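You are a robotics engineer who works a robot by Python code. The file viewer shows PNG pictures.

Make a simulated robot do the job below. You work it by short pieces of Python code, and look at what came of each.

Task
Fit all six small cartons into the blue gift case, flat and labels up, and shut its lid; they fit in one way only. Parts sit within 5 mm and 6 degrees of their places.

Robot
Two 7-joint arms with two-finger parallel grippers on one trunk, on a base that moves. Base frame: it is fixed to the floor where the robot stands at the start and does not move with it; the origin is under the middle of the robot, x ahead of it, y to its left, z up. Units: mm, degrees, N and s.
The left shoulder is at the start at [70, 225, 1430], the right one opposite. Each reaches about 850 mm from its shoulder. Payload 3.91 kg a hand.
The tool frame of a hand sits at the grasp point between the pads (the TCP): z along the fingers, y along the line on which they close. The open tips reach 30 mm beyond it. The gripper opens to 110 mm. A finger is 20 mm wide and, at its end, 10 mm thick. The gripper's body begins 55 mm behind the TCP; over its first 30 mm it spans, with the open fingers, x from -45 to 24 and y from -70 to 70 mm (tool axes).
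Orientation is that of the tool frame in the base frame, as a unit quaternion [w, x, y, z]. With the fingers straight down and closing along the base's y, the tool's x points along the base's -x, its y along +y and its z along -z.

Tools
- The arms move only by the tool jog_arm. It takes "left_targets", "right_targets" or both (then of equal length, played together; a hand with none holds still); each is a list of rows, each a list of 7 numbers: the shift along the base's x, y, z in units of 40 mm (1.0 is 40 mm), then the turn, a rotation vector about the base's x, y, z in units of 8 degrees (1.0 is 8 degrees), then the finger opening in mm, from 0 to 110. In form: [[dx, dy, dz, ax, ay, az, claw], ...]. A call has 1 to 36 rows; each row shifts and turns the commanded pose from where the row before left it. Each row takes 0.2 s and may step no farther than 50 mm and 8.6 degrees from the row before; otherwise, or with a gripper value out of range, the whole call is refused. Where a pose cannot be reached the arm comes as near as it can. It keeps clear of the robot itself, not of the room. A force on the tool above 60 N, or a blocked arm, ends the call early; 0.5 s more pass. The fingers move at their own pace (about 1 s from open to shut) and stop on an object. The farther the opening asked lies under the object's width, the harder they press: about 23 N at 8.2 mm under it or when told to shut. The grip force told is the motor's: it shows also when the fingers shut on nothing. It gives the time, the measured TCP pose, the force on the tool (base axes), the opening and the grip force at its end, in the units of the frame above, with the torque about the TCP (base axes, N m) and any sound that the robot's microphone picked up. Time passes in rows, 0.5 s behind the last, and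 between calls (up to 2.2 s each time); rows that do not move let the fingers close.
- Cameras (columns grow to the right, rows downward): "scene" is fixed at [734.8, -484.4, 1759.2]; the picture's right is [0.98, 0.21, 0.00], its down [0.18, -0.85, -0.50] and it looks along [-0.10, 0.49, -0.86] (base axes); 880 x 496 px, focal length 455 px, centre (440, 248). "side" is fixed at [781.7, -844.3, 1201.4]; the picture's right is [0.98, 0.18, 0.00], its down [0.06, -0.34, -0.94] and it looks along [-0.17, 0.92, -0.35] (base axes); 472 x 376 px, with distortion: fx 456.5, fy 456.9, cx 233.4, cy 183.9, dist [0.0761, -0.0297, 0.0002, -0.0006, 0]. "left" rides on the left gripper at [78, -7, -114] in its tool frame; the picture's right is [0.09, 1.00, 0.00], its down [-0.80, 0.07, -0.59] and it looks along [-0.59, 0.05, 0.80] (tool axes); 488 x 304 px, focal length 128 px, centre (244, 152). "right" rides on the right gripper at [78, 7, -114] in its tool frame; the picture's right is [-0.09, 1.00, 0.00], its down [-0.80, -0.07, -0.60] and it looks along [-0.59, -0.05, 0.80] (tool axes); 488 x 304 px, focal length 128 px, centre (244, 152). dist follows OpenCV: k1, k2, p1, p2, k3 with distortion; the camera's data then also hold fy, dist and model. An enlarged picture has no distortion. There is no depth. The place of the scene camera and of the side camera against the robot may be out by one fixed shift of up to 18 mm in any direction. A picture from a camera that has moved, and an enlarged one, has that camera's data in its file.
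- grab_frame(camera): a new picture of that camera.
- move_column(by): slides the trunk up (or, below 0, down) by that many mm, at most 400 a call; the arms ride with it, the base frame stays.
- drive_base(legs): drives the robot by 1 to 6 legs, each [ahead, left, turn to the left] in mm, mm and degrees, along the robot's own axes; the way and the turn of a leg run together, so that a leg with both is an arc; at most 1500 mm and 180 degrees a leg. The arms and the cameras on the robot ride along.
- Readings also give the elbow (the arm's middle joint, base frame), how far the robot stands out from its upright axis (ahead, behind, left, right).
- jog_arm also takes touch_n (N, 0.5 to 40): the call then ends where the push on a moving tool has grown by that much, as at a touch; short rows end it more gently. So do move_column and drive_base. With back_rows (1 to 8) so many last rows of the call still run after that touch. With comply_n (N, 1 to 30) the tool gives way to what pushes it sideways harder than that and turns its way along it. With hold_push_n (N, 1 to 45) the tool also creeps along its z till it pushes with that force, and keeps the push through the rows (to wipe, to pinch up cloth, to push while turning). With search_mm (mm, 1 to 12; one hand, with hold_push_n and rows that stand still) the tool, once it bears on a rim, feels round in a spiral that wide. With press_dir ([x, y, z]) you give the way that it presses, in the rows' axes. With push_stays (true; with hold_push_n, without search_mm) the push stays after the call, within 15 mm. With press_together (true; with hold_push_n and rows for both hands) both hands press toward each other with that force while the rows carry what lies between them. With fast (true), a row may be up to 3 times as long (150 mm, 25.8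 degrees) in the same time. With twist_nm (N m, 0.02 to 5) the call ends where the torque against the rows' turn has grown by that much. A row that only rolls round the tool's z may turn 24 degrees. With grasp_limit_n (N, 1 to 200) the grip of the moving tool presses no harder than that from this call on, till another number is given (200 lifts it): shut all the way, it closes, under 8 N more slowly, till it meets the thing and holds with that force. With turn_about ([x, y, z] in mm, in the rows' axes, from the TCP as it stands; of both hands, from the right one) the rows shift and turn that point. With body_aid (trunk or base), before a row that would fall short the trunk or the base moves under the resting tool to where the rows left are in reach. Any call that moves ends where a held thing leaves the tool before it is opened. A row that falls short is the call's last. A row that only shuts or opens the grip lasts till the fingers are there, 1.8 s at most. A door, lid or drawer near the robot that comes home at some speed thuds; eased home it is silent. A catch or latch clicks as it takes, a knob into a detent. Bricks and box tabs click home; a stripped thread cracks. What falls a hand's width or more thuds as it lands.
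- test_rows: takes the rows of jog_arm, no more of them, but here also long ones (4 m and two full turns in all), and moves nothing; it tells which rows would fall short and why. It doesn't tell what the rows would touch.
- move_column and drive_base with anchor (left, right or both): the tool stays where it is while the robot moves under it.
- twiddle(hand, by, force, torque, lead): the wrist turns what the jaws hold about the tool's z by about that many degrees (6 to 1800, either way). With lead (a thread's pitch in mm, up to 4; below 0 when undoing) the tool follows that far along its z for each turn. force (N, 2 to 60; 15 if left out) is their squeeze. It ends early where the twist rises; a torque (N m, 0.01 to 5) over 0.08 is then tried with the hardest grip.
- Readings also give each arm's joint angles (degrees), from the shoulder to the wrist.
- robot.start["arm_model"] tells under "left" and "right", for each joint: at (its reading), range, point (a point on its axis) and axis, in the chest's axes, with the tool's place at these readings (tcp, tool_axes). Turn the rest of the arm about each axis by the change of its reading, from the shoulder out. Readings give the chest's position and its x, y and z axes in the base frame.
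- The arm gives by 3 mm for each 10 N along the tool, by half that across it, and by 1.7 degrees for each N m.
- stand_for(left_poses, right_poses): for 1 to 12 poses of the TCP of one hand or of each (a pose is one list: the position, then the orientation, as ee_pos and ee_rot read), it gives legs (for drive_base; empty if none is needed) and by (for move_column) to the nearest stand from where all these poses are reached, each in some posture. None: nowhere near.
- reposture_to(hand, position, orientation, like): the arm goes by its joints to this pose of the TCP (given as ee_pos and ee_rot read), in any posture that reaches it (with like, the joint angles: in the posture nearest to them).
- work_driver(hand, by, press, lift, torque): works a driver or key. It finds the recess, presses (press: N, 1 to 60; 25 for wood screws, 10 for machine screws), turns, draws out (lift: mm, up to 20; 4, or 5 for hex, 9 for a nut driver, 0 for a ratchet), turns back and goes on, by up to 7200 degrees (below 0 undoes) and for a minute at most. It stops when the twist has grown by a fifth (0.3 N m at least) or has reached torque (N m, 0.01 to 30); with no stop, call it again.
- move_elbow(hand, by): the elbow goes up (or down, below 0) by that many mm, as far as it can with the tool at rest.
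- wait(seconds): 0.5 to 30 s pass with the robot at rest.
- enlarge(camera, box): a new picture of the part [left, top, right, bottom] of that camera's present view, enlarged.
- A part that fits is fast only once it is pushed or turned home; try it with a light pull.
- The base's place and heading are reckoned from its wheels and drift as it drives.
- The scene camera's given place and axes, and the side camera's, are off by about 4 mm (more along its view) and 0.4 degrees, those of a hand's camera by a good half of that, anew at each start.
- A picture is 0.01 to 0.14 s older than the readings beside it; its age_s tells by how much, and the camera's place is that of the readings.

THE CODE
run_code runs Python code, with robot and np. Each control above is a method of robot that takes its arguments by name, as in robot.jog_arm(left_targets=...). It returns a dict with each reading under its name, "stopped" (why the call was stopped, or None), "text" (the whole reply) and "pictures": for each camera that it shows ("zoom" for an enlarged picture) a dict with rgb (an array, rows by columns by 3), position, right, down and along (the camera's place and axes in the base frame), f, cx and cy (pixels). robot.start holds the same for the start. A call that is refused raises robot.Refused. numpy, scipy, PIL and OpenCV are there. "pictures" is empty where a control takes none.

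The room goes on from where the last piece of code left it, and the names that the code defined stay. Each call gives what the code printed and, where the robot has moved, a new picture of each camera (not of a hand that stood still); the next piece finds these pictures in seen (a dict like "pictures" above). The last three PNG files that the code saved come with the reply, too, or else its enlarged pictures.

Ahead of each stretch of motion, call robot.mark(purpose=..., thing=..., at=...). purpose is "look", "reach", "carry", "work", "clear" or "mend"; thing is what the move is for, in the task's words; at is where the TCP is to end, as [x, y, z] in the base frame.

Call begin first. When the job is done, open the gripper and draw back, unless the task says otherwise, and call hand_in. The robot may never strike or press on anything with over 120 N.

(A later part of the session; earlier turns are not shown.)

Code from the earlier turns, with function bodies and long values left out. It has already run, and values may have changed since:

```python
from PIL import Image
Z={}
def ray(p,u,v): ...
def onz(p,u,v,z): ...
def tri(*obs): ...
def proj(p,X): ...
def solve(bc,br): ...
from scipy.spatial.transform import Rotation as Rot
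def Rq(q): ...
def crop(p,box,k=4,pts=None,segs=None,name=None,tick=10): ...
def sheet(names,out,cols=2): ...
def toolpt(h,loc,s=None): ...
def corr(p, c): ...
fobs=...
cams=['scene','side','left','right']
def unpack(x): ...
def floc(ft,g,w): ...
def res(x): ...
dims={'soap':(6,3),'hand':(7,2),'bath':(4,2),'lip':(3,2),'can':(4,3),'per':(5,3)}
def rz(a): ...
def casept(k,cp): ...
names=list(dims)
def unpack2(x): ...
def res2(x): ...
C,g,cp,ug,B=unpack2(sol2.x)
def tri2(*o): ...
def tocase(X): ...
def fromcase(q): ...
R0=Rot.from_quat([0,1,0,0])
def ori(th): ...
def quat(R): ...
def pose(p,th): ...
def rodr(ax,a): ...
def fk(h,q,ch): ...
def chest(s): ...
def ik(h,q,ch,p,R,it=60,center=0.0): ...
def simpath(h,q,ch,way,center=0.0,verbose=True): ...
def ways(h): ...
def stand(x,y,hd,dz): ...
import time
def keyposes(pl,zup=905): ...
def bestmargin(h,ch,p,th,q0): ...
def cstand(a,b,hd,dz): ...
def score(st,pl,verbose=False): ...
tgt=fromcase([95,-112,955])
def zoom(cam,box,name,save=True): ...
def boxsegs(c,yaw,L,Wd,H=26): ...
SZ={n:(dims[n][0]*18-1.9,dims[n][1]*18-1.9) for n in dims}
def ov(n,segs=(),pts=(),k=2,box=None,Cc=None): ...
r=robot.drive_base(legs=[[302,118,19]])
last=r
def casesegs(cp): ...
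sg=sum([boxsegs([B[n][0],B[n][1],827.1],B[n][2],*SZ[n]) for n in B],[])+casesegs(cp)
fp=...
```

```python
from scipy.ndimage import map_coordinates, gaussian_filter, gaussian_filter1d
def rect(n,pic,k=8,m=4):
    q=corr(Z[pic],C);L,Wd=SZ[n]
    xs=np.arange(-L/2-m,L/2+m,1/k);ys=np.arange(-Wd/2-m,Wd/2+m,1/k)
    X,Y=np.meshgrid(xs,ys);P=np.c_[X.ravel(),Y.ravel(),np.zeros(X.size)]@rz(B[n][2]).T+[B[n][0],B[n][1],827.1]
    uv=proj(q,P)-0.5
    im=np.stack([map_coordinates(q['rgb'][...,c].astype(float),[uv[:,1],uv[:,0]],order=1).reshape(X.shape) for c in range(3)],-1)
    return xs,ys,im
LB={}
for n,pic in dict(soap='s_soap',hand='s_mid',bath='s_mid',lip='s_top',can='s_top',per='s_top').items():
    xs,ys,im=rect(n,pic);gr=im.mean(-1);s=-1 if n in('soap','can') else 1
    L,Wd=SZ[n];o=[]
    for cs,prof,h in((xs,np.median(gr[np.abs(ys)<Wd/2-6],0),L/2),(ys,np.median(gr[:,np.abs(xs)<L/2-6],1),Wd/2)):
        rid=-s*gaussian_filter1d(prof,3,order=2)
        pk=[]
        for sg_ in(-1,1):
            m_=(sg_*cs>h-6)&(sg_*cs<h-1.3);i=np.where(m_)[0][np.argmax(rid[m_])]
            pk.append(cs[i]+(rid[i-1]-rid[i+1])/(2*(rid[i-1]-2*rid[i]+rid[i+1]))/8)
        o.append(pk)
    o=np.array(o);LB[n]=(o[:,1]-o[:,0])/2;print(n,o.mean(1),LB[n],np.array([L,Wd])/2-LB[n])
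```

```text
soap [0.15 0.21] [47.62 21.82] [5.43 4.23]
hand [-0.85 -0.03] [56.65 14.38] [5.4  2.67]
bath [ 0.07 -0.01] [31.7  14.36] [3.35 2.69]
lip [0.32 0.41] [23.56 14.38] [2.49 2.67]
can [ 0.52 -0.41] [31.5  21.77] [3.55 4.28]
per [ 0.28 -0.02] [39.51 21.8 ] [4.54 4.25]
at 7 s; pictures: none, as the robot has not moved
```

```python
import copy
HH=26.0
SZ={n:(dims[n][0]*18-2.0,dims[n][1]*18-2.0) for n in dims}
RID={n:(-1 if n in('soap','can') else 1) for n in dims}
def T6(x):  # x,y,z,rx,ry,yaw -> R,t
    return rz(x[5])@Rot.from_rotvec(np.radians([x[3],x[4],0])).as_matrix(),np.array(x[:3],float)
# ---- parameter store
PV={};PS={};PM={}
def par(k,v,s=None,m=None):
    PV[k]=np.array(v,float);PS[k]=None if s is None else np.ones(len(PV[k]))*np.array(s,float);PM[k]=np.array(v if m is None else m,float)
for cm in cams:
    k=1 if cm in('scene','side') else .55
    par('cam_'+cm,np.r_[C[cm][0],C[cm][1]],k*np.array([3,3,5,.3,.3,.3]),np.zeros(6))
par('shift',C['shift'],10,np.zeros(3));par('drift',[0,0,0],[8,8,.6])
par('fg',g[:3],[.5,1.5,.7],np.zeros(3))
par('case',[cp[0],cp[1],cp[2]],[20,20,5]);par('cdim',cp[3:],[1,1,.5,3,3,1,1,1,1,3])
par('ztop',[827.1],5)
for n in names: par('o_'+n,B[n],[20,20,10]);par('lb_'+n,LB[n],.5)
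PIV=np.array([690.,300,0])
def odo2w(V,p): return rz(V['drift'][2])@(np.array(p)-PIV)+PIV+[V['drift'][0],V['drift'][1],0]
def w2odo(V,p): return rz(-V['drift'][2])@(np.array(p)-PIV-[V['drift'][0],V['drift'][1],0])+PIV
def mkey(h,st): return 'm_%s_%.2f'%(h,st['time'])
def handpose(V,h,st):
    R=Rq(st[h+'_ee_rot']).as_matrix();p=np.array(st[h+'_ee_pos'],float)
    if st['time']>6: R=rz(V['drift'][2])@R;p=odo2w(V,p)
    k=mkey(h,st)
    if k not in PV: par(k,np.zeros(6),[.9,.9,.9,.15,.15,.15])
    d=V.get(k,PV[k]);return Rot.from_rotvec(np.radians(d[3:])).as_matrix()@R,p+d[:3]
def orth(M): U,_,Vt=np.linalg.svd(M);return U@Vt
NOM={}
for h in('left','right'):
    Ms=[];ts=[]
    for n,p in Z.items():
        if p['cam']==h:
            st=p['st'];R=Rq(st[h+'_ee_rot']).as_matrix();Ms.append(R.T@np.array([p['right'],p['down'],p['along']]).T);ts.append(R.T@(p['position']-np.array(st[h+'_ee_pos'])))
    NOM[h]=(orth(np.mean(Ms,0)),np.mean(ts,0));print(h,NOM[h][1],np.std(ts,0),np.std(Ms,0).max()*57)
def camof(V,p):
    cm=p['cam'];d=V['cam_'+cm]
    if cm in NOM:
        R,t=handpose(V,cm,p['st']);M=R@NOM[cm][0];pos=t+R@NOM[cm][1]
    else:
        M=orth(np.array([p['right'],p['down'],p['along']],float).T);pos=p['position']+V['shift']
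    M2=M@Rot.from_rotvec(np.radians(d[3:])).as_matrix()
    q=dict(p);q.update(position=pos+M@d[:3],right=M2[:,0],down=M2[:,1],along=M2[:,2]);return q
def cpv(V): return np.r_[V['case'],V['cdim']]
def objpose(V,key):
    x=V[key]
    if len(x)==3: return rz(x[2]),np.array([x[0],x[1],V['ztop'][0]])
    return T6(x)
def frames(V,p):
    F={'case':(rz(V['case'][2]),np.array([V['case'][0],V['case'][1],0]))}
    for n,k in p['objs'].items(): F[n]=objpose(V,k)
    for h in('left','right'): F[h]=handpose(V,h,p['st'])
    return F
def rectl(x0,x1,y0,y1,z): 
    P=[np.array(a,float) for a in((x0,y0,z),(x0,y1,z),(x1,y1,z),(x1,y0,z))];return [(P[i],P[(i+1)%4]) for i in range(4)]
def segs_of(V,p):
    # (frame,kind,A,B) ; kind 0 edge, +-1 ridge
    Sg=[];D,L,t,zf,zr,a0,a1,b0,b1,zb=V['cdim']
    for a,b in rectl(0,D,0,-L,zf)+rectl(0,D,0,-L,zr)+rectl(-t,D+t,t,-L-t,zr)+rectl(a0,a1,-b0,-b1,zb)+rectl(a0,a1,-b0,-b1,zf): Sg.append(('case',0,a,b))
    for n in p['objs']:
        lx,ly=V['lb_'+n]
        for a,b in rectl(-lx,lx,-ly,ly,0): Sg.append((n,RID[n],a,b))
    for h in('left','right'):
        w=p['st'][h+'_gripper_width']/2+V['fg'][1];hw=10+V['fg'][0];zt=30+V['fg'][2]
        for s in(-1,1):
            Sg+=[(h,0,np.array([hw,s*w,zt-1]),np.array([hw,s*w,-35.])),(h,0,np.array([-hw,s*w,zt-1]),np.array([-hw,s*w,-35.])),(h,0,np.array([-hw,s*w,zt]),np.array([hw,s*w,zt]))]
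    return Sg
def boxes_of(V,p,F):
    Bx=[];D,L,t,zf,zr,a0,a1,b0,b1,zb=V['cdim'];R,o=F['case']
    for lo,hi in(((-t,-L-t,800),(0,t,zr)),((D,-L-t,800),(D+t,t,zr)),((-t,0,800),(D+t,t,zr)),((-t,-L-t,800),(D+t,-L,zr)),((a0,-b1,zf),(a1,-b0,zb)),((98,-285,800),(172,-234,924)),((-30,-600,800),(80,-440,880))):Bx.append((R,o,np.array(lo,float),np.array(hi,float)))
    for n in p['objs']:
        l,w=SZ[n];Bx.append((*F[n],np.array([-l/2,-w/2,-HH]),np.array([l/2,w/2,0])))
    for h in('left','right'):
        w=p['st'][h+'_gripper_width']/2+V['fg'][1];hw=10+V['fg'][0];zt=30+V['fg'][2]
        bl=[((-25,-62,-110),(25,62,-55)),((-46,-23,-112),(-24,23,-60))]
        if p['cam']!=h: bl+=[((-48,-55,-240),(48,55,-110))]
        for s in(-1,1):
            for hw_,th,z0,z1 in((hw,10,3,zt),(hw,15,-42,3),(14,19,-66,-42)):
                ys=sorted([s*w,s*(w+th)]);bl.append(((-hw_,ys[0],z0),(hw_,ys[1],z1)))
        for lo,hi in bl: Bx.append((*F[h],np.array(lo,float),np.array(hi,float)))
        if p['cam']!=h:
            e=np.array(p['st'][h+'_elbow']);wr=F[h][1]-190*F[h][0][:,2];d=wr-e;Ln=np.linalg.norm(d);d/=Ln
            y=np.cross([0,0,1],d);y/=np.linalg.norm(y);Bx.append((np.c_[d,y,np.cross(d,y)],e,np.array([-60,-55,-55.]),np.array([Ln,55,55])))
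    return Bx
def occl(o,X,Bx,shrink=0.0,back=1.5):
    hit=np.zeros(len(X),bool);dist=np.linalg.norm(X-o,axis=1)
    for R,t,lo,hi in Bx:
        oo=(o-t)@R;d=((X-o)/dist[:,None])@R;d[np.abs(d)<1e-9]=1e-9
        t1=(lo+shrink-oo)/d;t2=(hi-shrink-oo)/d
        tn=np.minimum(t1,t2).max(1);tf=np.maximum(t1,t2).min(1)
        hit|=(tn<tf)&(tf>0)&(tn<dist-back)
    return hit
def firsthit(o,dirs,Bx):
    best=np.full(len(dirs),1e9);idx=np.full(len(dirs),-1)
    for i,(R,t,lo,hi) in enumerate(Bx):
        oo=(o-t)@R;d=dirs@R;d[np.abs(d)<1e-9]=1e-9
        t1=(lo-oo)/d;t2=(hi-oo)/d;tn=np.minimum(t1,t2).max(1);tf=np.maximum(t1,t2).min(1)
        m=(tn<tf)&(tn>0)&(tn<best);best[m]=tn[m];idx[m]=i
    return best,idx
def pixdirs(q,uv):
    d=q['along']+np.outer((uv[:,0]-q['cx'])/q['f'],q['right'])+np.outer((uv[:,1]-q['cy'])/q.get('fy',q['f']),q['down']);return d/np.linalg.norm(d,axis=1)[:,None]
def measure(n,rmm=1.5,use=None,V=None):
    V=V or PV;p=Z[n];q=camof(V,p);F=frames(V,p);Bx=boxes_of(V,p,F);Sg=segs_of(V,p)
    if 'gr' not in p: p['gr']=np.sqrt(gaussian_filter(p['rgb'].astype(float).mean(-1),.7)+5)*16
    Hh,Ww=p['gr'].shape;out=[];use=use or p.get('use')
    for i,(fr,kind,a,b) in enumerate(Sg):
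        if use and fr not in use: continue
        R,t=F[fr];A=R@a+t;Bb=R@b+t
        if min((A-q['position'])@q['along'],(Bb-q['position'])@q['along'])<30: continue
        ln=np.linalg.norm(b-a);m=int(np.clip(ln/4,4,24));s=np.linspace(2.5/ln,1-2.5/ln,m)
        X=A+np.outer(s,Bb-A);uv=proj(q,X);d=proj(q,Bb)-proj(q,A)
        if np.linalg.norm(d)<12: continue
        d/=np.linalg.norm(d);nn=np.array([-d[1],d[0]])
        sc=q['f']/((X-q['position'])@q['along']);r=float(np.clip(rmm*sc.mean(),2,25))
        ok=(uv[:,0]>r+4)&(uv[:,0]<Ww-r-4)&(uv[:,1]>r+4)&(uv[:,1]<Hh-r-4)
        if not ok.any(): continue
        ok&=~occl(q['position'],X,Bx,shrink=.15,back=1.0)
        dist=np.linalg.norm(X-q['position'],axis=1)
        hp,ip=firsthit(q['position'],pixdirs(q,uv+nn*(r+1)),Bx);hm,im_=firsthit(q['position'],pixdirs(q,uv-nn*(r+1)),Bx)
        ok&=(np.minimum(hp,hm)>dist-(8+4*(r+1)/sc))
        if kind==0:
            if fr=='case':   # only dark wall or block against floor or mat
                ok&=((ip<0)^(im_<0))&(np.maximum(ip,im_)<5)
                h2p=firsthit(q['position'],pixdirs(q,uv+nn*.5*sc[:,None]),Bx)[1];h2m=firsthit(q['position'],pixdirs(q,uv-nn*.5*sc[:,None]),Bx)[1]
                ok&=(h2p<0)^(h2m<0)
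                if i==10: ok[:]=False
            else:
                h2p=firsthit(q['position'],pixdirs(q,uv+nn*.5*sc[:,None]),Bx)[0];h2m=firsthit(q['position'],pixdirs(q,uv-nn*.5*sc[:,None]),Bx)[0]
                ok&=np.maximum(h2p,h2m)>dist+25
        if not ok.any(): continue
        offs=np.arange(-r-3,r+3.01,.25)
        for j in np.where(ok)[0]:
            G=uv[j][None,None]+offs[:,None,None]*nn+np.array([-2,-1,0,1,2.])[None,:,None]*d-0.5
            pr=map_coordinates(p['gr'],[G[...,1],G[...,0]],order=1,mode='nearest').mean(1)
            if kind==0:
                resp=gaussian_filter1d(pr,3,order=1)*4
                resp=resp*(1 if ip[j]<0 else -1) if fr=='case' else np.abs(resp);thr=4
            else:
                sg_=max(3,.3*sc[j]*4);resp=-kind*gaussian_filter1d(pr,sg_,order=2)*sg_**2;thr=1.0
            k=12+np.argmax(resp[12:-12])
            if resp[k]<thr or k==12 or k==len(offs)-13: continue
            o=offs[k]+.25*(resp[k-1]-resp[k+1])/(2*(resp[k-1]-2*resp[k]+resp[k+1]))
            out.append((i,s[j],*(uv[j]+o*nn),*nn,(0.5 if kind else 0.9)*max(1,.25*sc[j])*np.sqrt(m/6)))
    p['meas']=np.array(out).reshape(-1,7);return len(out)
def picres(V,n):
    p=Z[n];M=p['meas'];q=camof(V,p);F=frames(V,p);r=[]
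    if len(M):
        Sg=segs_of(V,p);I=M[:,0].astype(int);X=np.zeros((len(M),3))
        for i in set(I):
            fr,_,a,b=Sg[i];R,t=F[fr];m=I==i;X[m]=(a+np.outer(M[m,1],b-a))@R.T+t
        r=((proj(q,X)-M[:,2:4])*M[:,4:6]).sum(1)/M[:,6]
    for h,ft,u,v in p.get('pts',[]):
        R,t=F[h];loc=floc(ft,np.r_[V['fg'],V['scr']],p['st'][h+'_gripper_width'])
        r=np.r_[r,(proj(q,R@np.array(loc)+t)-[u,v])/.8]
    return np.array(r)
par('scr',g[3:],2)
def deps(n):
    p=Z[n];d={'cam_'+p['cam'],'drift','case','cdim','ztop','fg','scr'}|set(p['objs'].values())|{'lb_'+k for k in p['objs']}|{mkey(h,p['st']) for h in('left','right')}
    return d|({'shift'} if p['cam'] in('scene','side') else set())
def fit(pics,free,its=4,extra=None):
    idx={};o=0
    for k in free: idx[k]=slice(o,o+len(PV[k]));o+=len(PV[k])
    for it in range(its):
        Hs=np.zeros((o,o));gs=np.zeros(o)
        for n in pics:
            r0=picres(PV,n)
            if not len(r0): continue
            J=np.zeros((len(r0),o))
            for k in deps(n)&set(free):
                for j in range(len(PV[k])):
                    V=dict(PV);V[k]=PV[k].copy();V[k][j]+=1e-3;J[:,idx[k].start+j]=(picres(V,n)-r0)/1e-3
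            w=1/(1+(r0/(3 if it==0 else 1.2))**2);Hs+=J.T@(J*w[:,None]);gs+=J.T@(w*r0)
        for k in free:
            if PS[k] is not None:
                ii=np.arange(idx[k].start,idx[k].stop);Hs[ii,ii]+=1/PS[k]**2;gs[ii]+=(PV[k]-PM[k])/PS[k]**2
        dx=-np.linalg.solve(Hs,gs)
        for k in free: PV[k]=PV[k]+dx[idx[k]]
    sd=np.sqrt(np.diag(np.linalg.inv(Hs)));return {k:sd[idx[k]] for k in free}
def show(n,k=2,box=None):
    p=Z[n];q=camof(PV,p);F=frames(PV,p);h,w=p['rgb'].shape[:2];ss=[]
    for fr,kind,a,b in segs_of(PV,p):
        A=F[fr][0]@a+F[fr][1];Bb=F[fr][0]@b+F[fr][1]
        if min((A-q['position'])@q['along'],(Bb-q['position'])@q['along'])>30: ss.append((proj(q,A),proj(q,Bb)))
    return crop(q,box or [0,0,w,h],k,pts=p['meas'][:,2:4] if 'meas' in p else None,segs=ss,tick=20)
OBJ={n:'o_'+n for n in names}
for n,p in Z.items(): p['objs']=dict(OBJ);p['pts']=[]
for n,h,ft,u,v in fobs: Z[n]['pts'].append((h,ft,u,v))
Z['s2_lf']['pts']=[('left',('scr',0,-1),321.2,302),('left',('scr',1,-1),345.7,315)]
Z['d2_lf']['pts']=[('left',('scr',0,-1),94.7,143.5),('left',('scr',1,-1),118.2,146.3)]
Z['s3_f']['pts']=[('right',('scr',0,-1),432.2,303),('right',('scr',1,-1),465,300)]
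Z['d3_f']['pts']=[('right',('scr',0,-1),326.3,113),('right',('scr',1,-1),356.5,112.2),('left',('scr',0,-1),103.5,168.2),('left',('scr',1,-1),127.3,169.2)]
pics=[n for n in Z if n not in('s_wall','l_wall','s_rest','r_case')]
PV['drift']=np.array([-3.,-0.5,0])
t=time.time();print({n:measure(n,2.0) for n in pics},time.time()-t)
sheet([show(n) for n in('r3_case','l3_case','l3_per','l3_can')],'sheet1',2)
```

```text
left [  77.26   -8.7  -114.8 ] [0.71 0.8  0.88] 0.06924061548238263
right [  77.92    4.65 -113.28] [0.44 0.18 0.39] 0.032319984624318406
{'s_case': 87, 's_top': 187, 's_mid': 106, 's_soap': 66, 'd_soap': 66, 'd_case': 154, 'd_top': 86, 'd_hand': 66, 'd_bath': 35, 'd_lid': 70, 's_lid': 81, 's_lf': 16, 's_rf': 13, 'd_rf': 34, 'l_case': 97, 'l_top': 85, 'l_hand': 62, 'd_lf': 34, 'l_f1': 40, 'l_f2': 37, 'r_hand': 46, 'r_f1': 15, 'r_top': 162, 'l2_top': 128, 'l2_lip': 36, 's2_lf': 87, 'd2_lf': 52, 'r3_case': 118, 'l3_case': 84, 'l3_per': 62, 'l3_can': 51, 'r3_bath': 51, 's3_f': 52, 'd3_f': 43} 4.193721294403076
at 7 s; pictures: sheet1.png
```

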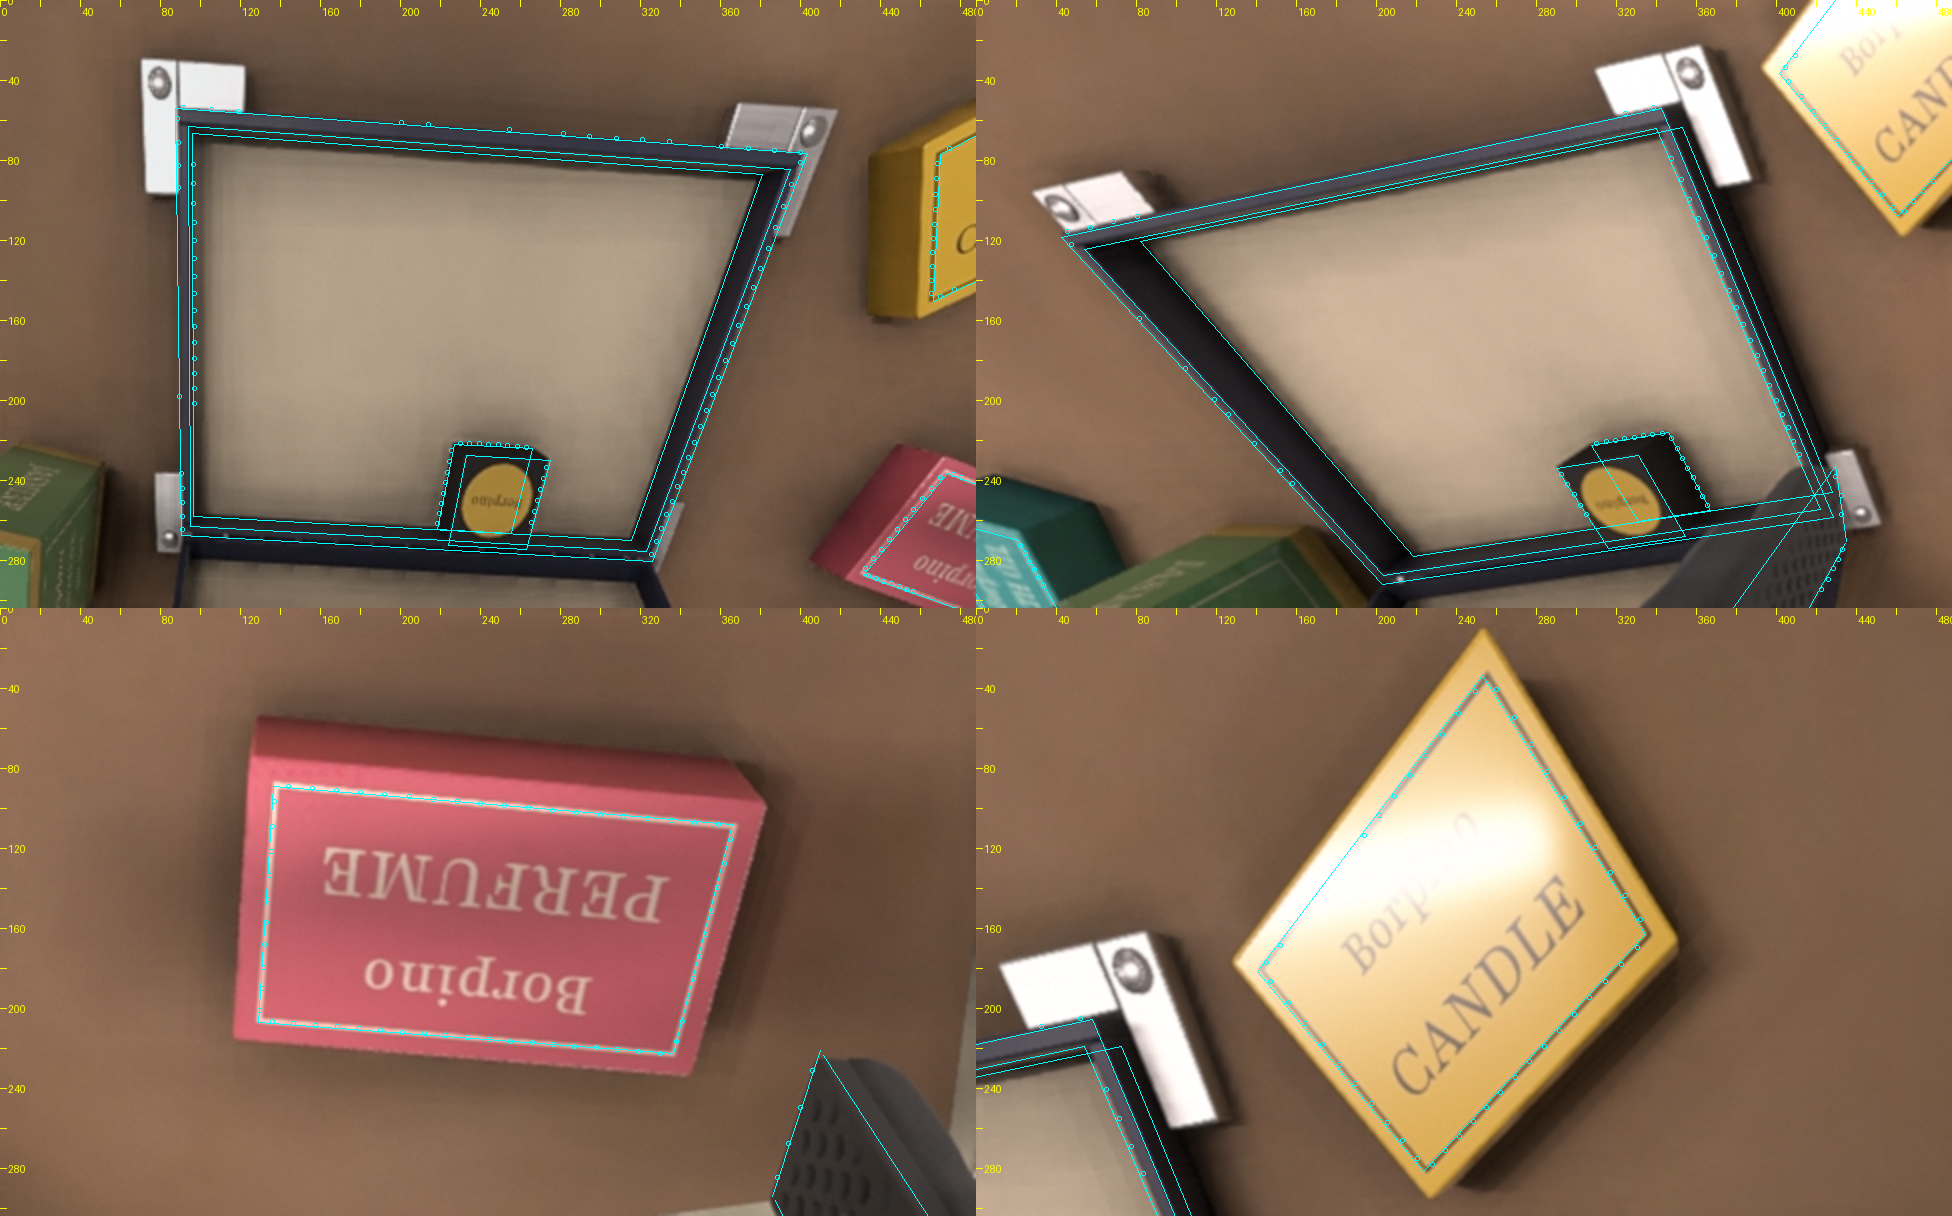

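```python
for n,p in Z.items():
    h=p['cam']
    if h in NOM:
        st=p['st'];R=Rq(st[h+'_ee_rot']).as_matrix();M=orth(R.T@np.array([p['right'],p['down'],p['along']]).T)
        print(n,st['time'],p['position'],R.T@(p['position']-np.array(st[h+'_ee_pos'])),np.degrees(Rot.from_matrix(M@NOM[h][0].T).as_rotvec()))
import inspect
src='''
def measure(n,rmm=1.5,use=None,V=None):
    V=V or PV;p=Z[n];q=camof(V,p);F=frames(V,p);Bx=boxes_of(V,p,F);Sg=segs_of(V,p)
    if 'gr' not in p: p['gr']=np.sqrt(gaussian_filter(p['rgb'].astype(float).mean(-1),.7)+5)*16
    Hh,Ww=p['gr'].shape;out=[];use=use or p.get('use')
    for i,(fr,kind,a,b) in enumerate(Sg):
        if use and fr not in use: continue
        R,t=F[fr];A=R@a+t;Bb=R@b+t
        if min((A-q['position'])@q['along'],(Bb-q['position'])@q['along'])<30: continue
        ln=np.linalg.norm(b-a);m=int(np.clip(ln/4,4,24));s=np.linspace(2.5/ln,1-2.5/ln,m)
        X=A+np.outer(s,Bb-A);uv=proj(q,X);d=proj(q,Bb)-proj(q,A)
        if np.linalg.norm(d)<12: continue
        d/=np.linalg.norm(d);nn=np.array([-d[1],d[0]])
        sc=q['f']/((X-q['position'])@q['along']);r=float(np.clip(rmm*sc.mean(),2,25))
        ok=(uv[:,0]>r+4)&(uv[:,0]<Ww-r-4)&(uv[:,1]>r+4)&(uv[:,1]<Hh-r-4)
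        if not ok.any(): continue
        ok&=~occl(q['position'],X,Bx,shrink=.15,back=1.0)
        dist=np.linalg.norm(X-q['position'],axis=1)
        hp,ip=firsthit(q['position'],pixdirs(q,uv+nn*(r+1)),Bx);hm,im_=firsthit(q['position'],pixdirs(q,uv-nn*(r+1)),Bx)
        if fr!='case': ok&=(np.minimum(hp,hm)>dist-(8+4*(r+1)/sc))
        if kind==0:
            if fr=='case':   # only dark wall or block against floor or mat
                ok&=((ip<0)^(im_<0))&(np.maximum(ip,im_)<5)
                h2p=firsthit(q['position'],pixdirs(q,uv+nn*.3*sc[:,None]),Bx)[1];h2m=firsthit(q['position'],pixdirs(q,uv-nn*.3*sc[:,None]),Bx)[1]
                ok&=(h2p<0)^(h2m<0)
                if i==10: ok[:]=False
            else:
                h2p=firsthit(q['position'],pixdirs(q,uv+nn*.5*sc[:,None]),Bx)[0];h2m=firsthit(q['position'],pixdirs(q,uv-nn*.5*sc[:,None]),Bx)[0]
                ok&=np.maximum(h2p,h2m)>dist+25
        if not ok.any(): continue
        offs=np.arange(-r-3,r+3.01,.25)
        for j in np.where(ok)[0]:
            G=uv[j][None,None]+offs[:,None,None]*nn+np.array([-2,-1,0,1,2.])[None,:,None]*d-0.5
            pr=map_coordinates(p['gr'],[G[...,1],G[...,0]],order=1,mode='nearest').mean(1)
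            if kind==0:
                resp=gaussian_filter1d(pr,3,order=1)*4
                resp=resp*(1 if ip[j]<0 else -1) if fr=='case' else np.abs(resp);thr=4
            else:
                sg_=max(3,.3*sc[j]*4);resp=-kind*gaussian_filter1d(pr,sg_,order=2)*sg_**2;thr=1.0
            k=12+np.argmax(resp[12:-12])
            if resp[k]<thr or k==12 or k==len(offs)-13: continue
            o=offs[k]+.25*(resp[k-1]-resp[k+1])/(2*(resp[k-1]-2*resp[k]+resp[k+1]))
            out.append((i,s[j],*(uv[j]+o*nn),*nn,(0.4 if kind else 0.9)*max(1,.25*sc[j])*np.sqrt(m/6)))
    p['meas']=np.array(out).reshape(-1,7);return len(out)
'''
exec(src)
t=time.time()
for rm in(2.0,1.2):
    for n in pics: measure(n,rm)
    sd=fit(pics,list(PV),its=3)
print(time.time()-t)
for k in PV: print(k,PV[k],'+-',sd[k])
print({n:(len(Z[n]['meas']),round(float(np.median(np.abs(picres(PV,n)))),2)) for n in pics})
sheet([show(n) for n in('r3_case','l3_case','l2_top','l2_lip')],'sheet1',2)
```

```text
l_case 0.0 [ 446.2  313.2 1232.9] [  77.87   -8.56 -114.62] [-0.04  0.02  0.05]
l_top 0.0 [ 446.2  313.2 1232.9] [  77.87   -8.56 -114.62] [-0.04  0.02  0.05]
l_hand 0.0 [ 446.2  313.2 1232.9] [  77.87   -8.56 -114.62] [-0.04  0.02  0.05]
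r_case 0.0 [ 398.1  -82.1 1129.7] [  77.61    4.52 -113.01] [-0.    0.02 -0.02]
l_wall 0.0 [ 446.2  313.2 1232.9] [  77.87   -8.56 -114.62] [-0.04  0.02  0.05]
l_f1 0.0 [ 446.2  313.2 1232.9] [  77.87   -8.56 -114.62] [-0.04  0.02  0.05]
l_f2 0.0 [ 446.2  313.2 1232.9] [  77.87   -8.56 -114.62] [-0.04  0.02  0.05]
r_hand 0.0 [ 398.1  -82.1 1129.7] [  77.61    4.52 -113.01] [-0.    0.02 -0.02]
r_f1 0.0 [ 398.1  -82.1 1129.7] [  77.61    4.52 -113.01] [-0.    0.02 -0.02]
r_top 0.0 [ 398.1  -82.1 1129.7] [  77.61    4.52 -113.01] [-0.    0.02 -0.02]
l2_top 4.2 [ 418.9  213.4 1069.2] [  76.09   -7.46 -113.45] [ 0.07 -0.03 -0.02]
l2_lip 4.2 [ 418.9  213.4 1069.2] [  76.09   -7.46 -113.45] [ 0.07 -0.03 -0.02]
r3_case 7.3 [ 680.7  213.9 1128.5] [  78.54    4.9  -113.83] [ 0.   -0.04  0.04]
l3_case 7.3 [ 605.5  500.1 1071.1] [  76.84   -9.82 -116.05] [ 0.04 -0.02 -0.08]
l3_per 7.3 [ 605.5  500.1 1071.1] [  76.84   -9.82 -116.05] [ 0.04 -0.02 -0.08]
l3_can 7.3 [ 605.5  500.1 1071.1] [  76.84   -9.82 -116.05] [ 0.04 -0.02 -0.08]
r3_bath 7.3 [ 680.7  213.9 1128.5] [  78.54    4.9  -113.83] [ 0.   -0.04  0.04]
21.21039056777954
cam_scene [ 0.05  1.12  4.34 -0.47 -0.05  0.06] +- [2.09 2.32 3.05 0.02 0.04 0.07]
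cam_side [ 0.15 -1.22  1.22 -0.1  -0.02  0.03] +- [2.1  2.32 3.04 0.01 0.07 0.03]
cam_left [ 1.86 -1.18  3.56  0.05 -0.26  0.11] +- [0.18 0.39 0.55 0.07 0.06 0.04]
cam_right [ 2.83 -0.02 -2.09  0.25  0.03  0.03] +- [0.19 0.41 0.56 0.08 0.06 0.04]
shift [  0.9    7.56 -10.26] +- [2.42 2.97 2.72]
drift [-1.55  0.47  0.15] +- [0.94 0.95 0.12]
fg [-0.26  0.83 -0.24] +- [0.05 0.11 0.57]
case [609.13 379.15  10.75] +- [0.66 0.69 0.1 ]
cdim [125.9  198.31   3.89 804.94 820.72  91.18 126.05  55.2   89.04 827.46] +- [1.   0.4  0.16 0.74 0.71 0.21 0.76 0.26 0.26 0.74]
ztop [827.18] +- [0.7]
o_soap [ 804.12 -306.66   52.03] +- [0.96 1.01 0.09]
lb_soap [47.63 21.82] +- [0.09 0.05]
o_hand [597.54  21.21  95.88] +- [0.57 0.57 0.09]
lb_hand [55.87 14.39] +- [0.1  0.04]
o_bath [777.38  51.24 158.19] +- [0.73 0.66 0.13]
lb_bath [31.74 14.39] +- [0.07 0.04]
o_lip [494.56 481.5   87.98] +- [0.69 0.8  0.11]
lb_lip [23.64 14.39] +- [0.05 0.03]
o_can [592.2  458.81 130.43] +- [0.69 0.77 0.1 ]
lb_can [31.53 21.82] +- [0.06 0.05]
o_per [699.14 537.16  86.75] +- [0.82 0.91 0.09]
lb_per [39.61 21.82] +- [0.08 0.04]
scr [  5.55  -5.46  16.4  -48.96] +- [0.13 0.13 0.21 0.6 ]
m_left_0.00 [-0.51 -0.18  0.01  0.13  0.09 -0.04] +- [0.57 0.61 0.43 0.05 0.07 0.08]
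m_right_0.00 [-0.08 -0.39 -0.44  0.01  0.1   0.04] +- [0.6  0.65 0.38 0.05 0.08 0.08]
m_left_4.20 [ 0.6   0.64 -0.35 -0.09 -0.02 -0.04] +- [0.53 0.53 0.39 0.06 0.07 0.08]
m_right_4.20 [-0.   -0.15 -0.58 -0.02  0.   -0.  ] +- [0.9  0.88 0.48 0.15 0.15 0.15]
m_right_7.30 [-0.06  0.04  1.65 -0.04  0.03  0.02] +- [0.68 0.69 0.38 0.06 0.07 0.1 ]
m_left_7.30 [ 0.04 -0.03 -0.16 -0.06  0.06 -0.01] +- [0.68 0.69 0.39 0.06 0.08 0.1 ]
{'s_case': (77, 0.15), 's_top': (186, 0.04), 's_mid': (106, 0.04), 's_soap': (66, 0.05), 'd_soap': (66, 0.03), 'd_case': (162, 0.16), 'd_top': (93, 0.11), 'd_hand': (70, 0.04), 'd_bath': (35, 0.07), 'd_lid': (67, 0.09), 's_lid': (87, 0.04), 's_lf': (16, 0.1), 's_rf': (13, 0.08), 'd_rf': (34, 0.08), 'l_case': (83, 0.19), 'l_top': (82, 0.04), 'l_hand': (62, 0.19), 'd_lf': (34, 0.15), 'l_f1': (43, 0.11), 'l_f2': (40, 0.08), 'r_hand': (47, 0.05), 'r_f1': (14, 0.07), 'r_top': (163, 0.13), 'l2_top': (129, 0.06), 'l2_lip': (36, 0.05), 's2_lf': (75, 0.06), 'd2_lf': (55, 0.09), 'r3_case': (104, 0.07), 'l3_case': (79, 0.2), 'l3_per': (62, 0.08), 'l3_can': (52, 0.11), 'r3_bath': (54, 0.04), 's3_f': (58, 0.11), 'd3_f': (52, 0.13)}
at 7 s; pictures: sheet1.png
```

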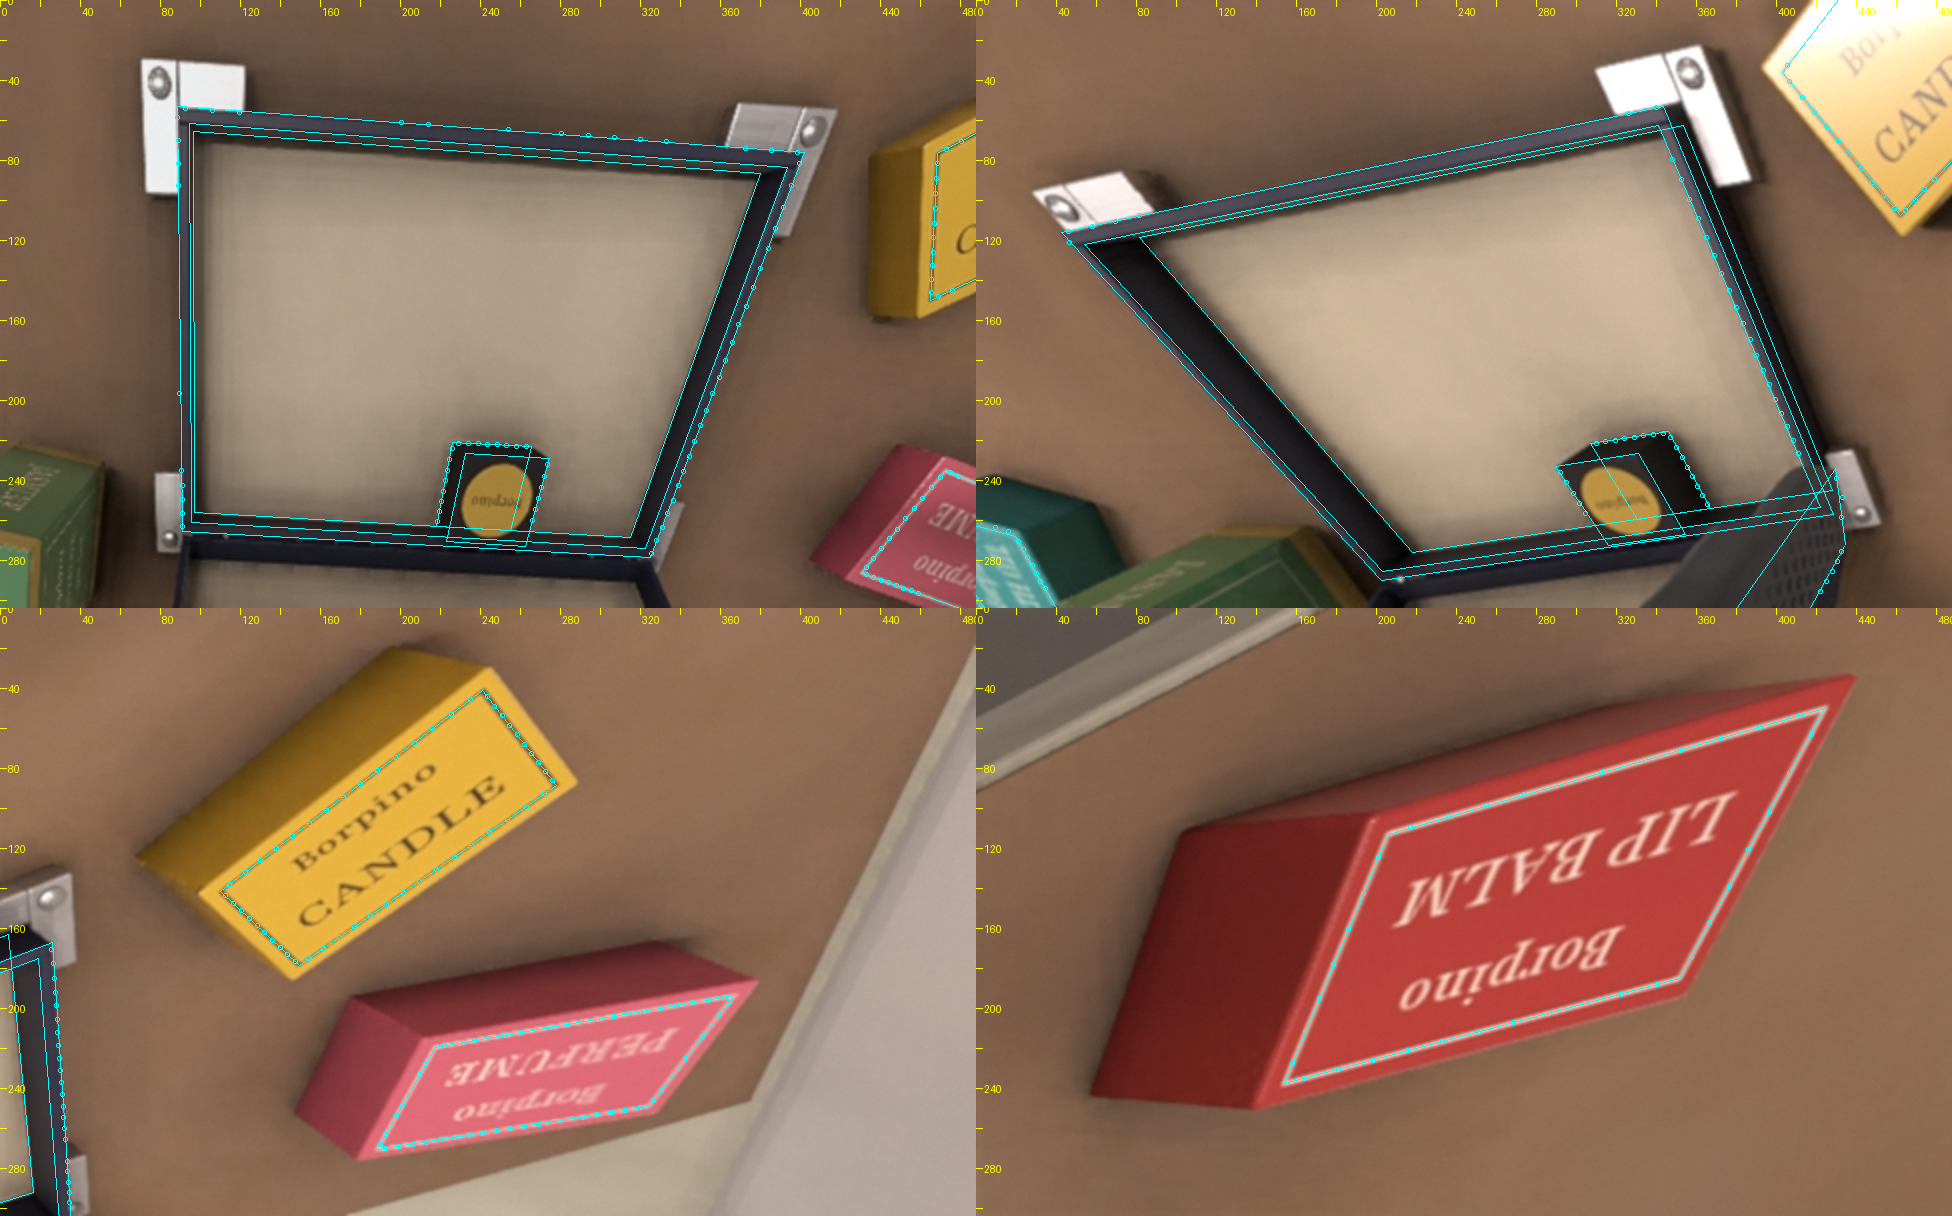

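```python
_bo=boxes_of
def boxes_of(V,p,F):
    Bx=_bo(V,p,F)
    for i in range(4): Bx[i][2][2]=V['cdim'][3]
    return Bx
for rm in(1.2,):
    for n in pics: measure(n,rm)
    sd=fit(pics,list(PV),its=4)
for k in PV:
    if not k.startswith('lb'): print(k,PV[k],'+-',sd[k])
print({n:(len(Z[n]['meas']),round(float(np.median(np.abs(picres(PV,n)))),2)) for n in pics})
sheet([show(n) for n in('r3_case','l3_case','d_case','l_case')],'sheet1',2)
cp=cpv(PV);CY=cp[2]
```

```text
cam_scene [ 0.03  1.16  4.45 -0.47 -0.05  0.06] +- [2.09 2.31 3.04 0.02 0.04 0.07]
cam_side [ 0.17 -1.27  1.26 -0.1  -0.02  0.03] +- [2.1  2.32 3.03 0.01 0.07 0.03]
cam_left [ 1.85 -1.16  3.63  0.06 -0.26  0.11] +- [0.18 0.39 0.54 0.07 0.06 0.04]
cam_right [ 2.81 -0.02 -2.01  0.26  0.03  0.02] +- [0.19 0.41 0.56 0.08 0.06 0.04]
shift [  0.86   7.77 -10.33] +- [2.42 2.96 2.72]
drift [-1.62  0.39  0.15] +- [0.93 0.95 0.12]
fg [-0.26  0.81 -0.25] +- [0.05 0.11 0.57]
case [608.81 378.93  10.83] +- [0.65 0.68 0.09]
cdim [126.56 198.27   3.82 804.66 820.81  91.44 126.04  55.31  88.81 827.61] +- [0.26 0.36 0.13 0.72 0.71 0.2  0.76 0.23 0.19 0.73]
ztop [827.21] +- [0.7]
o_soap [ 804.06 -306.51   52.03] +- [0.95 1.   0.09]
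o_hand [597.51  21.26  95.88] +- [0.57 0.57 0.09]
o_bath [777.31  51.28 158.18] +- [0.72 0.66 0.13]
o_lip [494.55 481.4   87.98] +- [0.69 0.78 0.11]
o_can [592.16 458.72 130.43] +- [0.69 0.76 0.1 ]
o_per [699.07 537.05  86.74] +- [0.82 0.89 0.09]
scr [  5.55  -5.46  16.36 -48.95] +- [0.13 0.13 0.21 0.6 ]
m_left_0.00 [-0.51 -0.24 -0.02  0.13  0.09 -0.04] +- [0.57 0.61 0.43 0.05 0.07 0.08]
m_right_0.00 [-0.07 -0.32 -0.45  0.01  0.1   0.04] +- [0.6  0.64 0.38 0.05 0.08 0.08]
m_left_4.20 [ 0.6   0.62 -0.33 -0.09 -0.03 -0.03] +- [0.53 0.53 0.39 0.06 0.07 0.08]
m_right_4.20 [-0.   -0.15 -0.57 -0.02  0.   -0.  ] +- [0.9  0.88 0.48 0.15 0.15 0.15]
m_right_7.30 [-0.07  0.09  1.65 -0.04  0.04  0.03] +- [0.68 0.68 0.38 0.06 0.07 0.1 ]
m_left_7.30 [ 0.05 -0.08 -0.15 -0.05  0.06 -0.02] +- [0.68 0.68 0.39 0.06 0.08 0.1 ]
{'s_case': (102, 0.09), 's_top': (209, 0.05), 's_mid': (106, 0.06), 's_soap': (66, 0.05), 'd_soap': (66, 0.03), 'd_case': (181, 0.11), 'd_top': (106, 0.13), 'd_hand': (70, 0.04), 'd_bath': (35, 0.04), 'd_lid': (74, 0.08), 's_lid': (112, 0.04), 's_lf': (16, 0.11), 's_rf': (13, 0.08), 'd_rf': (34, 0.08), 'l_case': (150, 0.12), 'l_top': (85, 0.04), 'l_hand': (62, 0.19), 'd_lf': (34, 0.16), 'l_f1': (71, 0.08), 'l_f2': (40, 0.1), 'r_hand': (47, 0.07), 'r_f1': (14, 0.06), 'r_top': (190, 0.1), 'l2_top': (151, 0.04), 'l2_lip': (36, 0.05), 's2_lf': (71, 0.04), 'd2_lf': (55, 0.08), 'r3_case': (164, 0.08), 'l3_case': (118, 0.22), 'l3_per': (62, 0.09), 'l3_can': (52, 0.12), 'r3_bath': (63, 0.04), 's3_f': (91, 0.09), 'd3_f': (52, 0.13)}
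at 7 s; pictures: sheet1.png
```

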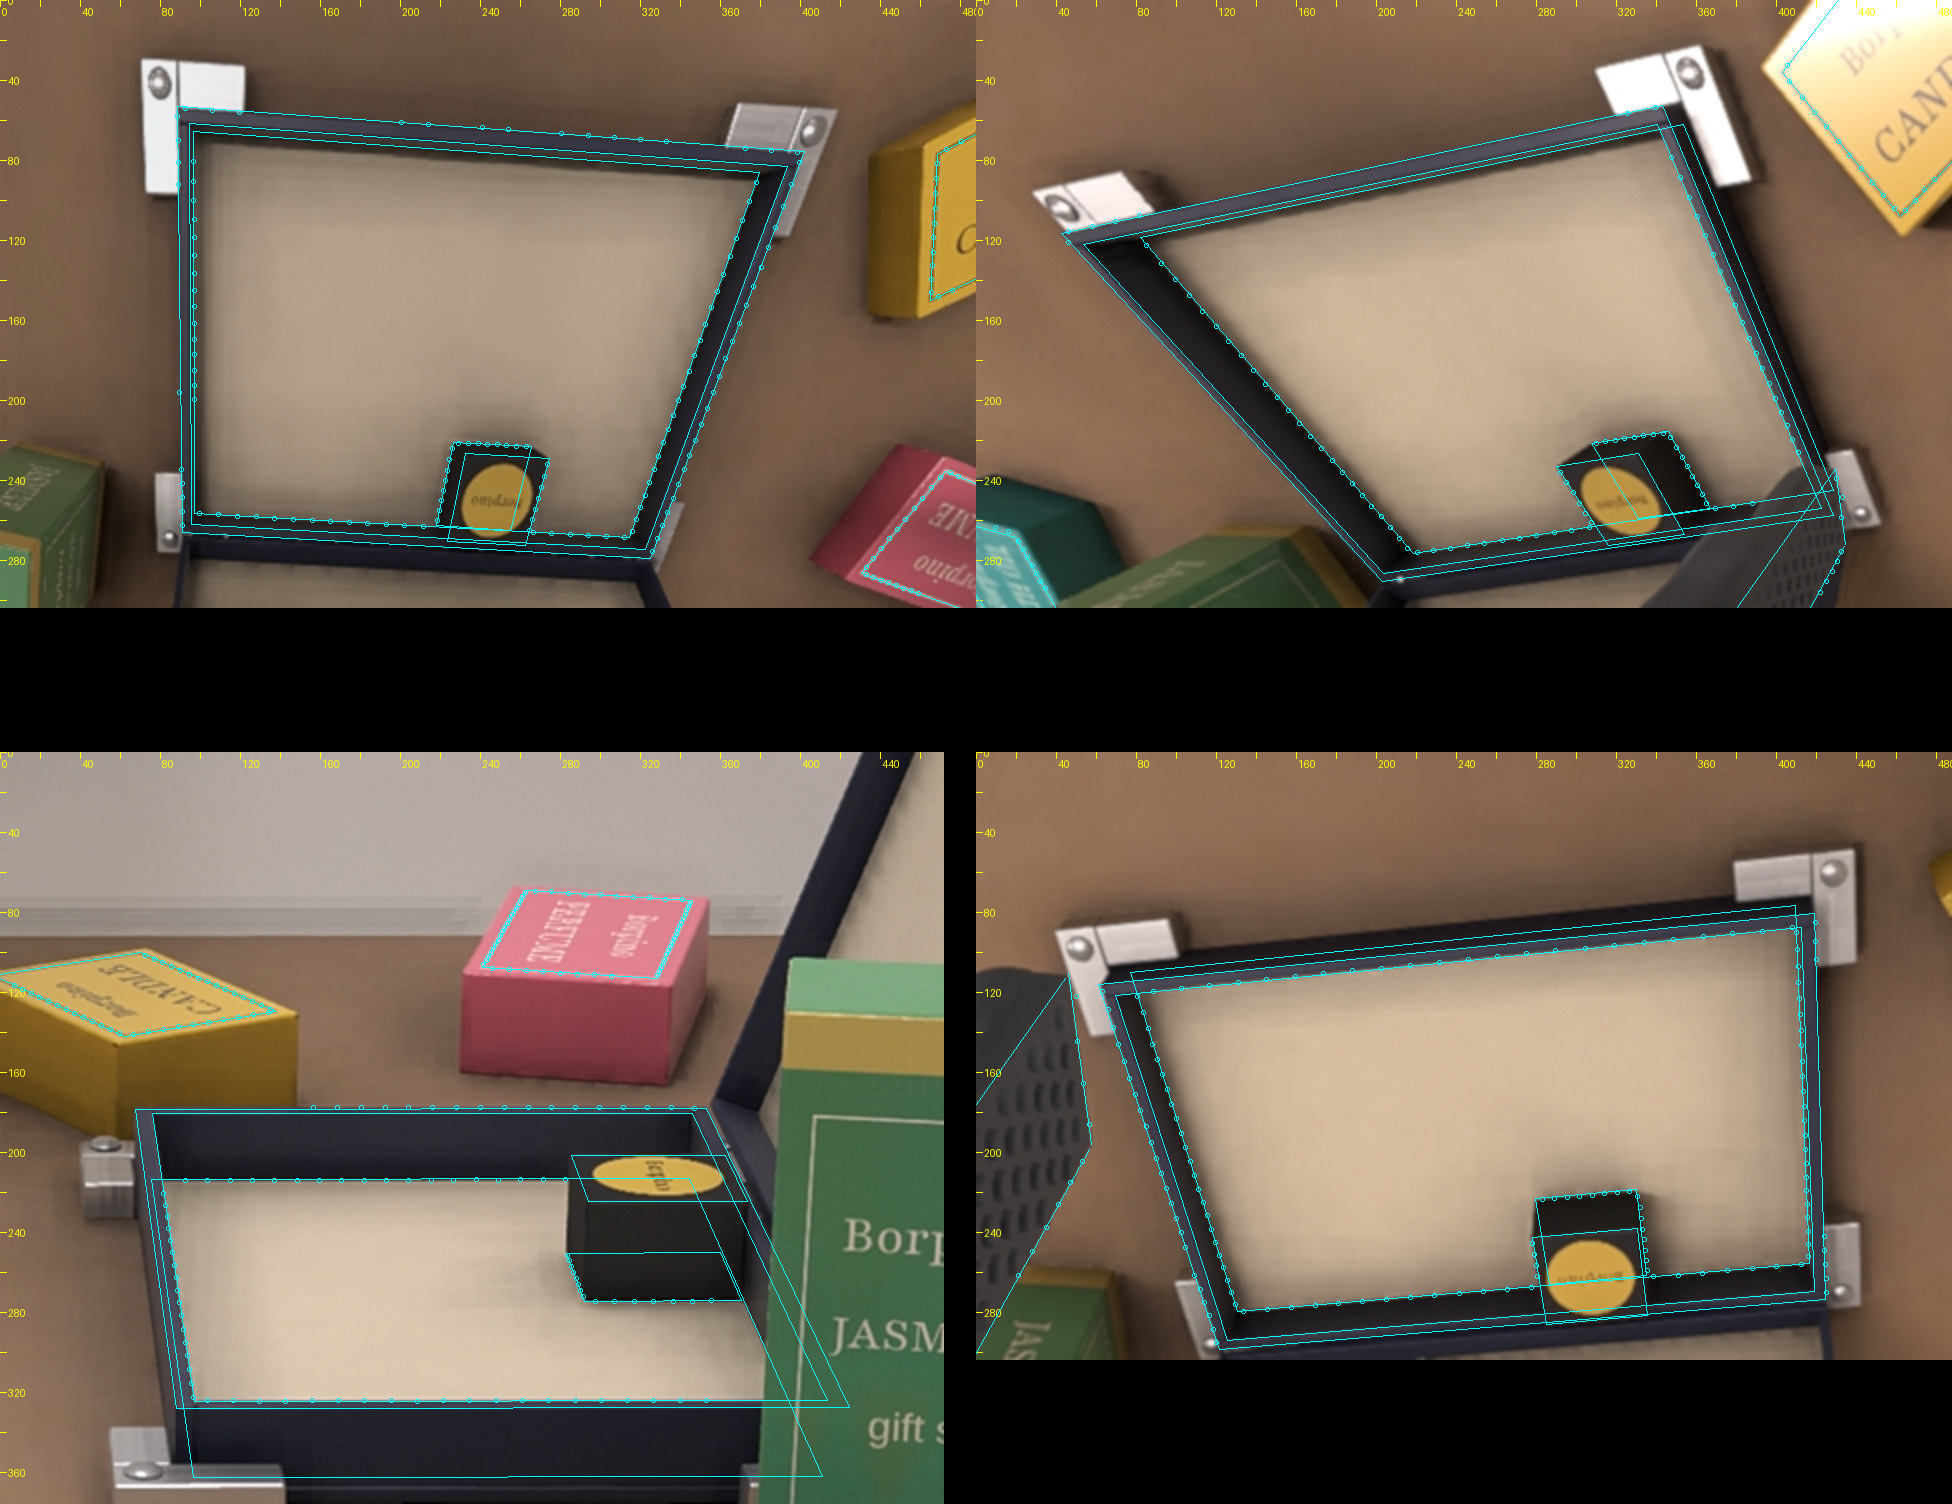

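```python
from scipy.interpolate import BSpline
from scipy.spatial.transform import Slerp
def cur(h):
    R,p=handpose(PV,h,last);return p,Rot.from_matrix(R)
def yaw_of(R): return float(np.degrees((R*R0.inv()).as_rotvec()[2]))
def mkrows(h,ctrl,R1,w0,w1,v=42,om=7.5,rot=(0.0,0.85),wr=(0,0.7),start=None,nmin=2,ease=2.0):
    """smooth B-spline from the present TCP through control points (world frame), turning on the way"""
    p0,Ra=start or cur(h);P=np.array([p0]+[np.array(c,float) for c in ctrl]);k=min(2,len(P)-1)
    kn=np.r_[np.zeros(k),np.linspace(0,1,len(P)-k+1),np.ones(k)];u=np.linspace(0,1,801);X=BSpline(kn,P,k)(u)
    s=np.r_[0,np.cumsum(np.linalg.norm(np.diff(X,axis=0),axis=1))];f=s/s[-1] if s[-1]>1e-6 else u
    sm=lambda f,r:(lambda x:0.5*x+0.5*x*x*(3-2*x))(np.clip((f-r[0])/(r[1]-r[0]),0,1))
    rv=(R1*Ra.inv()).as_rotvec();fr=sm(f,rot);ang=np.degrees(np.linalg.norm(rv))
    c=np.r_[0,np.cumsum(np.maximum(np.diff(s)/v,np.diff(fr)*ang/om))]+u*1e-6
    n=max(nmin,int(np.ceil(c[-1]+ease)));sp=np.minimum(1,np.minimum(np.arange(n)+.7,n-np.arange(n)-.5)/(ease+.2))
    while sp.sum()<c[-1]: n+=1;sp=np.minimum(1,np.minimum(np.arange(n)+.7,n-np.arange(n)-.5)/(ease+.2))
    ck=np.r_[0,np.cumsum(sp)]/sp.sum()*c[-1]
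    Xk=np.array([np.interp(ck,c,X[:,i]) for i in range(3)]).T;frk=np.interp(ck,c,fr);wk=w0+(w1-w0)*np.interp(ck,c,sm(f,wr))
    Rd=rz(-PV['drift'][2])
    rows=[[float(a) for a in np.r_[Rd@(Xk[i+1]-Xk[i])/40,Rd@np.degrees(rv)*(frk[i+1]-frk[i])/8,wk[i+1]]] for i in range(n)]
    return rows,[(Xk[i],Rot.from_rotvec(rv*frk[i])*Ra,wk[i]) for i in range(n+1)]
def pshow(path):
    for p,R,w in path: print(np.round(tocase(p)).astype(int),round(yaw_of(R)),round(w),end=' | ')
    print()
def brief(r):
    print('t',r['time'],'stopped:',r['stopped'])
    for h in('left','right'):
        print(h,'case',tocase(odo2w(PV,r[h+'_ee_pos'])),'yaw %.1f'%yaw_of(Rq(r[h+'_ee_rot'])),'F',r[h+'_ft_force'],'M',r[h+'_moment'],'w',r[h+'_gripper_width'],r[h+'_grasp_force'],'q',r[h+'_joint angles'],'elbow',np.round(tocase(r[h+'_elbow'])))
    for l in r['text'].split('\n'):
        if not l.startswith(('left_','right_','time','trunk','robot x','stands','chest')): print(l)
def jog(h,rows,**kw):
    global last
    r=robot.jog_arm(**{h+'_targets':rows},**kw);last=r;brief(r);return r
def mark(purpose,thing,p): robot.mark(purpose=purpose,thing=thing,at=[round(float(a),1) for a in w2odo(PV,p)])
TIP=30+PV['fg'][2];DEP=8.0
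def grasppt(n,off=(0,0)):
    x=PV['o_'+n];return np.array([x[0],x[1],PV['ztop'][0]-DEP+TIP])+rz(x[2])@np.r_[off,0]
gp=grasppt('hand');gth=PV['o_hand'][2]
p0,_=cur('right')
rows,path=mkrows('right',[np.r_[gp[:2],985],gp+[0,0,60],gp],ori(gth),110,52,rot=(0,.75))
pshow(path);print(len(rows),robot.test_rows(right_targets=rows)['text'])
```

```text
[ 116  169 1016] 19 110 | [ 107  178 1015] 21 108 | [  87  196 1011] 26 104 | [  67  215 1007] 34 98 | [  49  231 1004] 41 92 | [  33  246 1000] 48 86 | [ 17 261 997] 56 80 | [  2 275 993] 63 74 | [-14 290 988] 70 68 | [-31 305 983] 77 63 | [-49 322 976] 85 57 | [-70 341 963] 92 53 | [-78 349 927] 96 52 | [-78 349 886] 96 52 | [-78 349 858] 96 52 | [-78 349 849] 96 52 | 
15 right hand would fall short: row 2, 3, 4, 5, 6, 7, 8, 9, 10, 11 (row 2: the arm would meet the robot's body; short by 27.0 mm and 6.0 degrees; another posture of the arm reaches the last pose; with body_aid the robot looks for a place from which the rows are in reach)
at 7 s; pictures: scene, side
```

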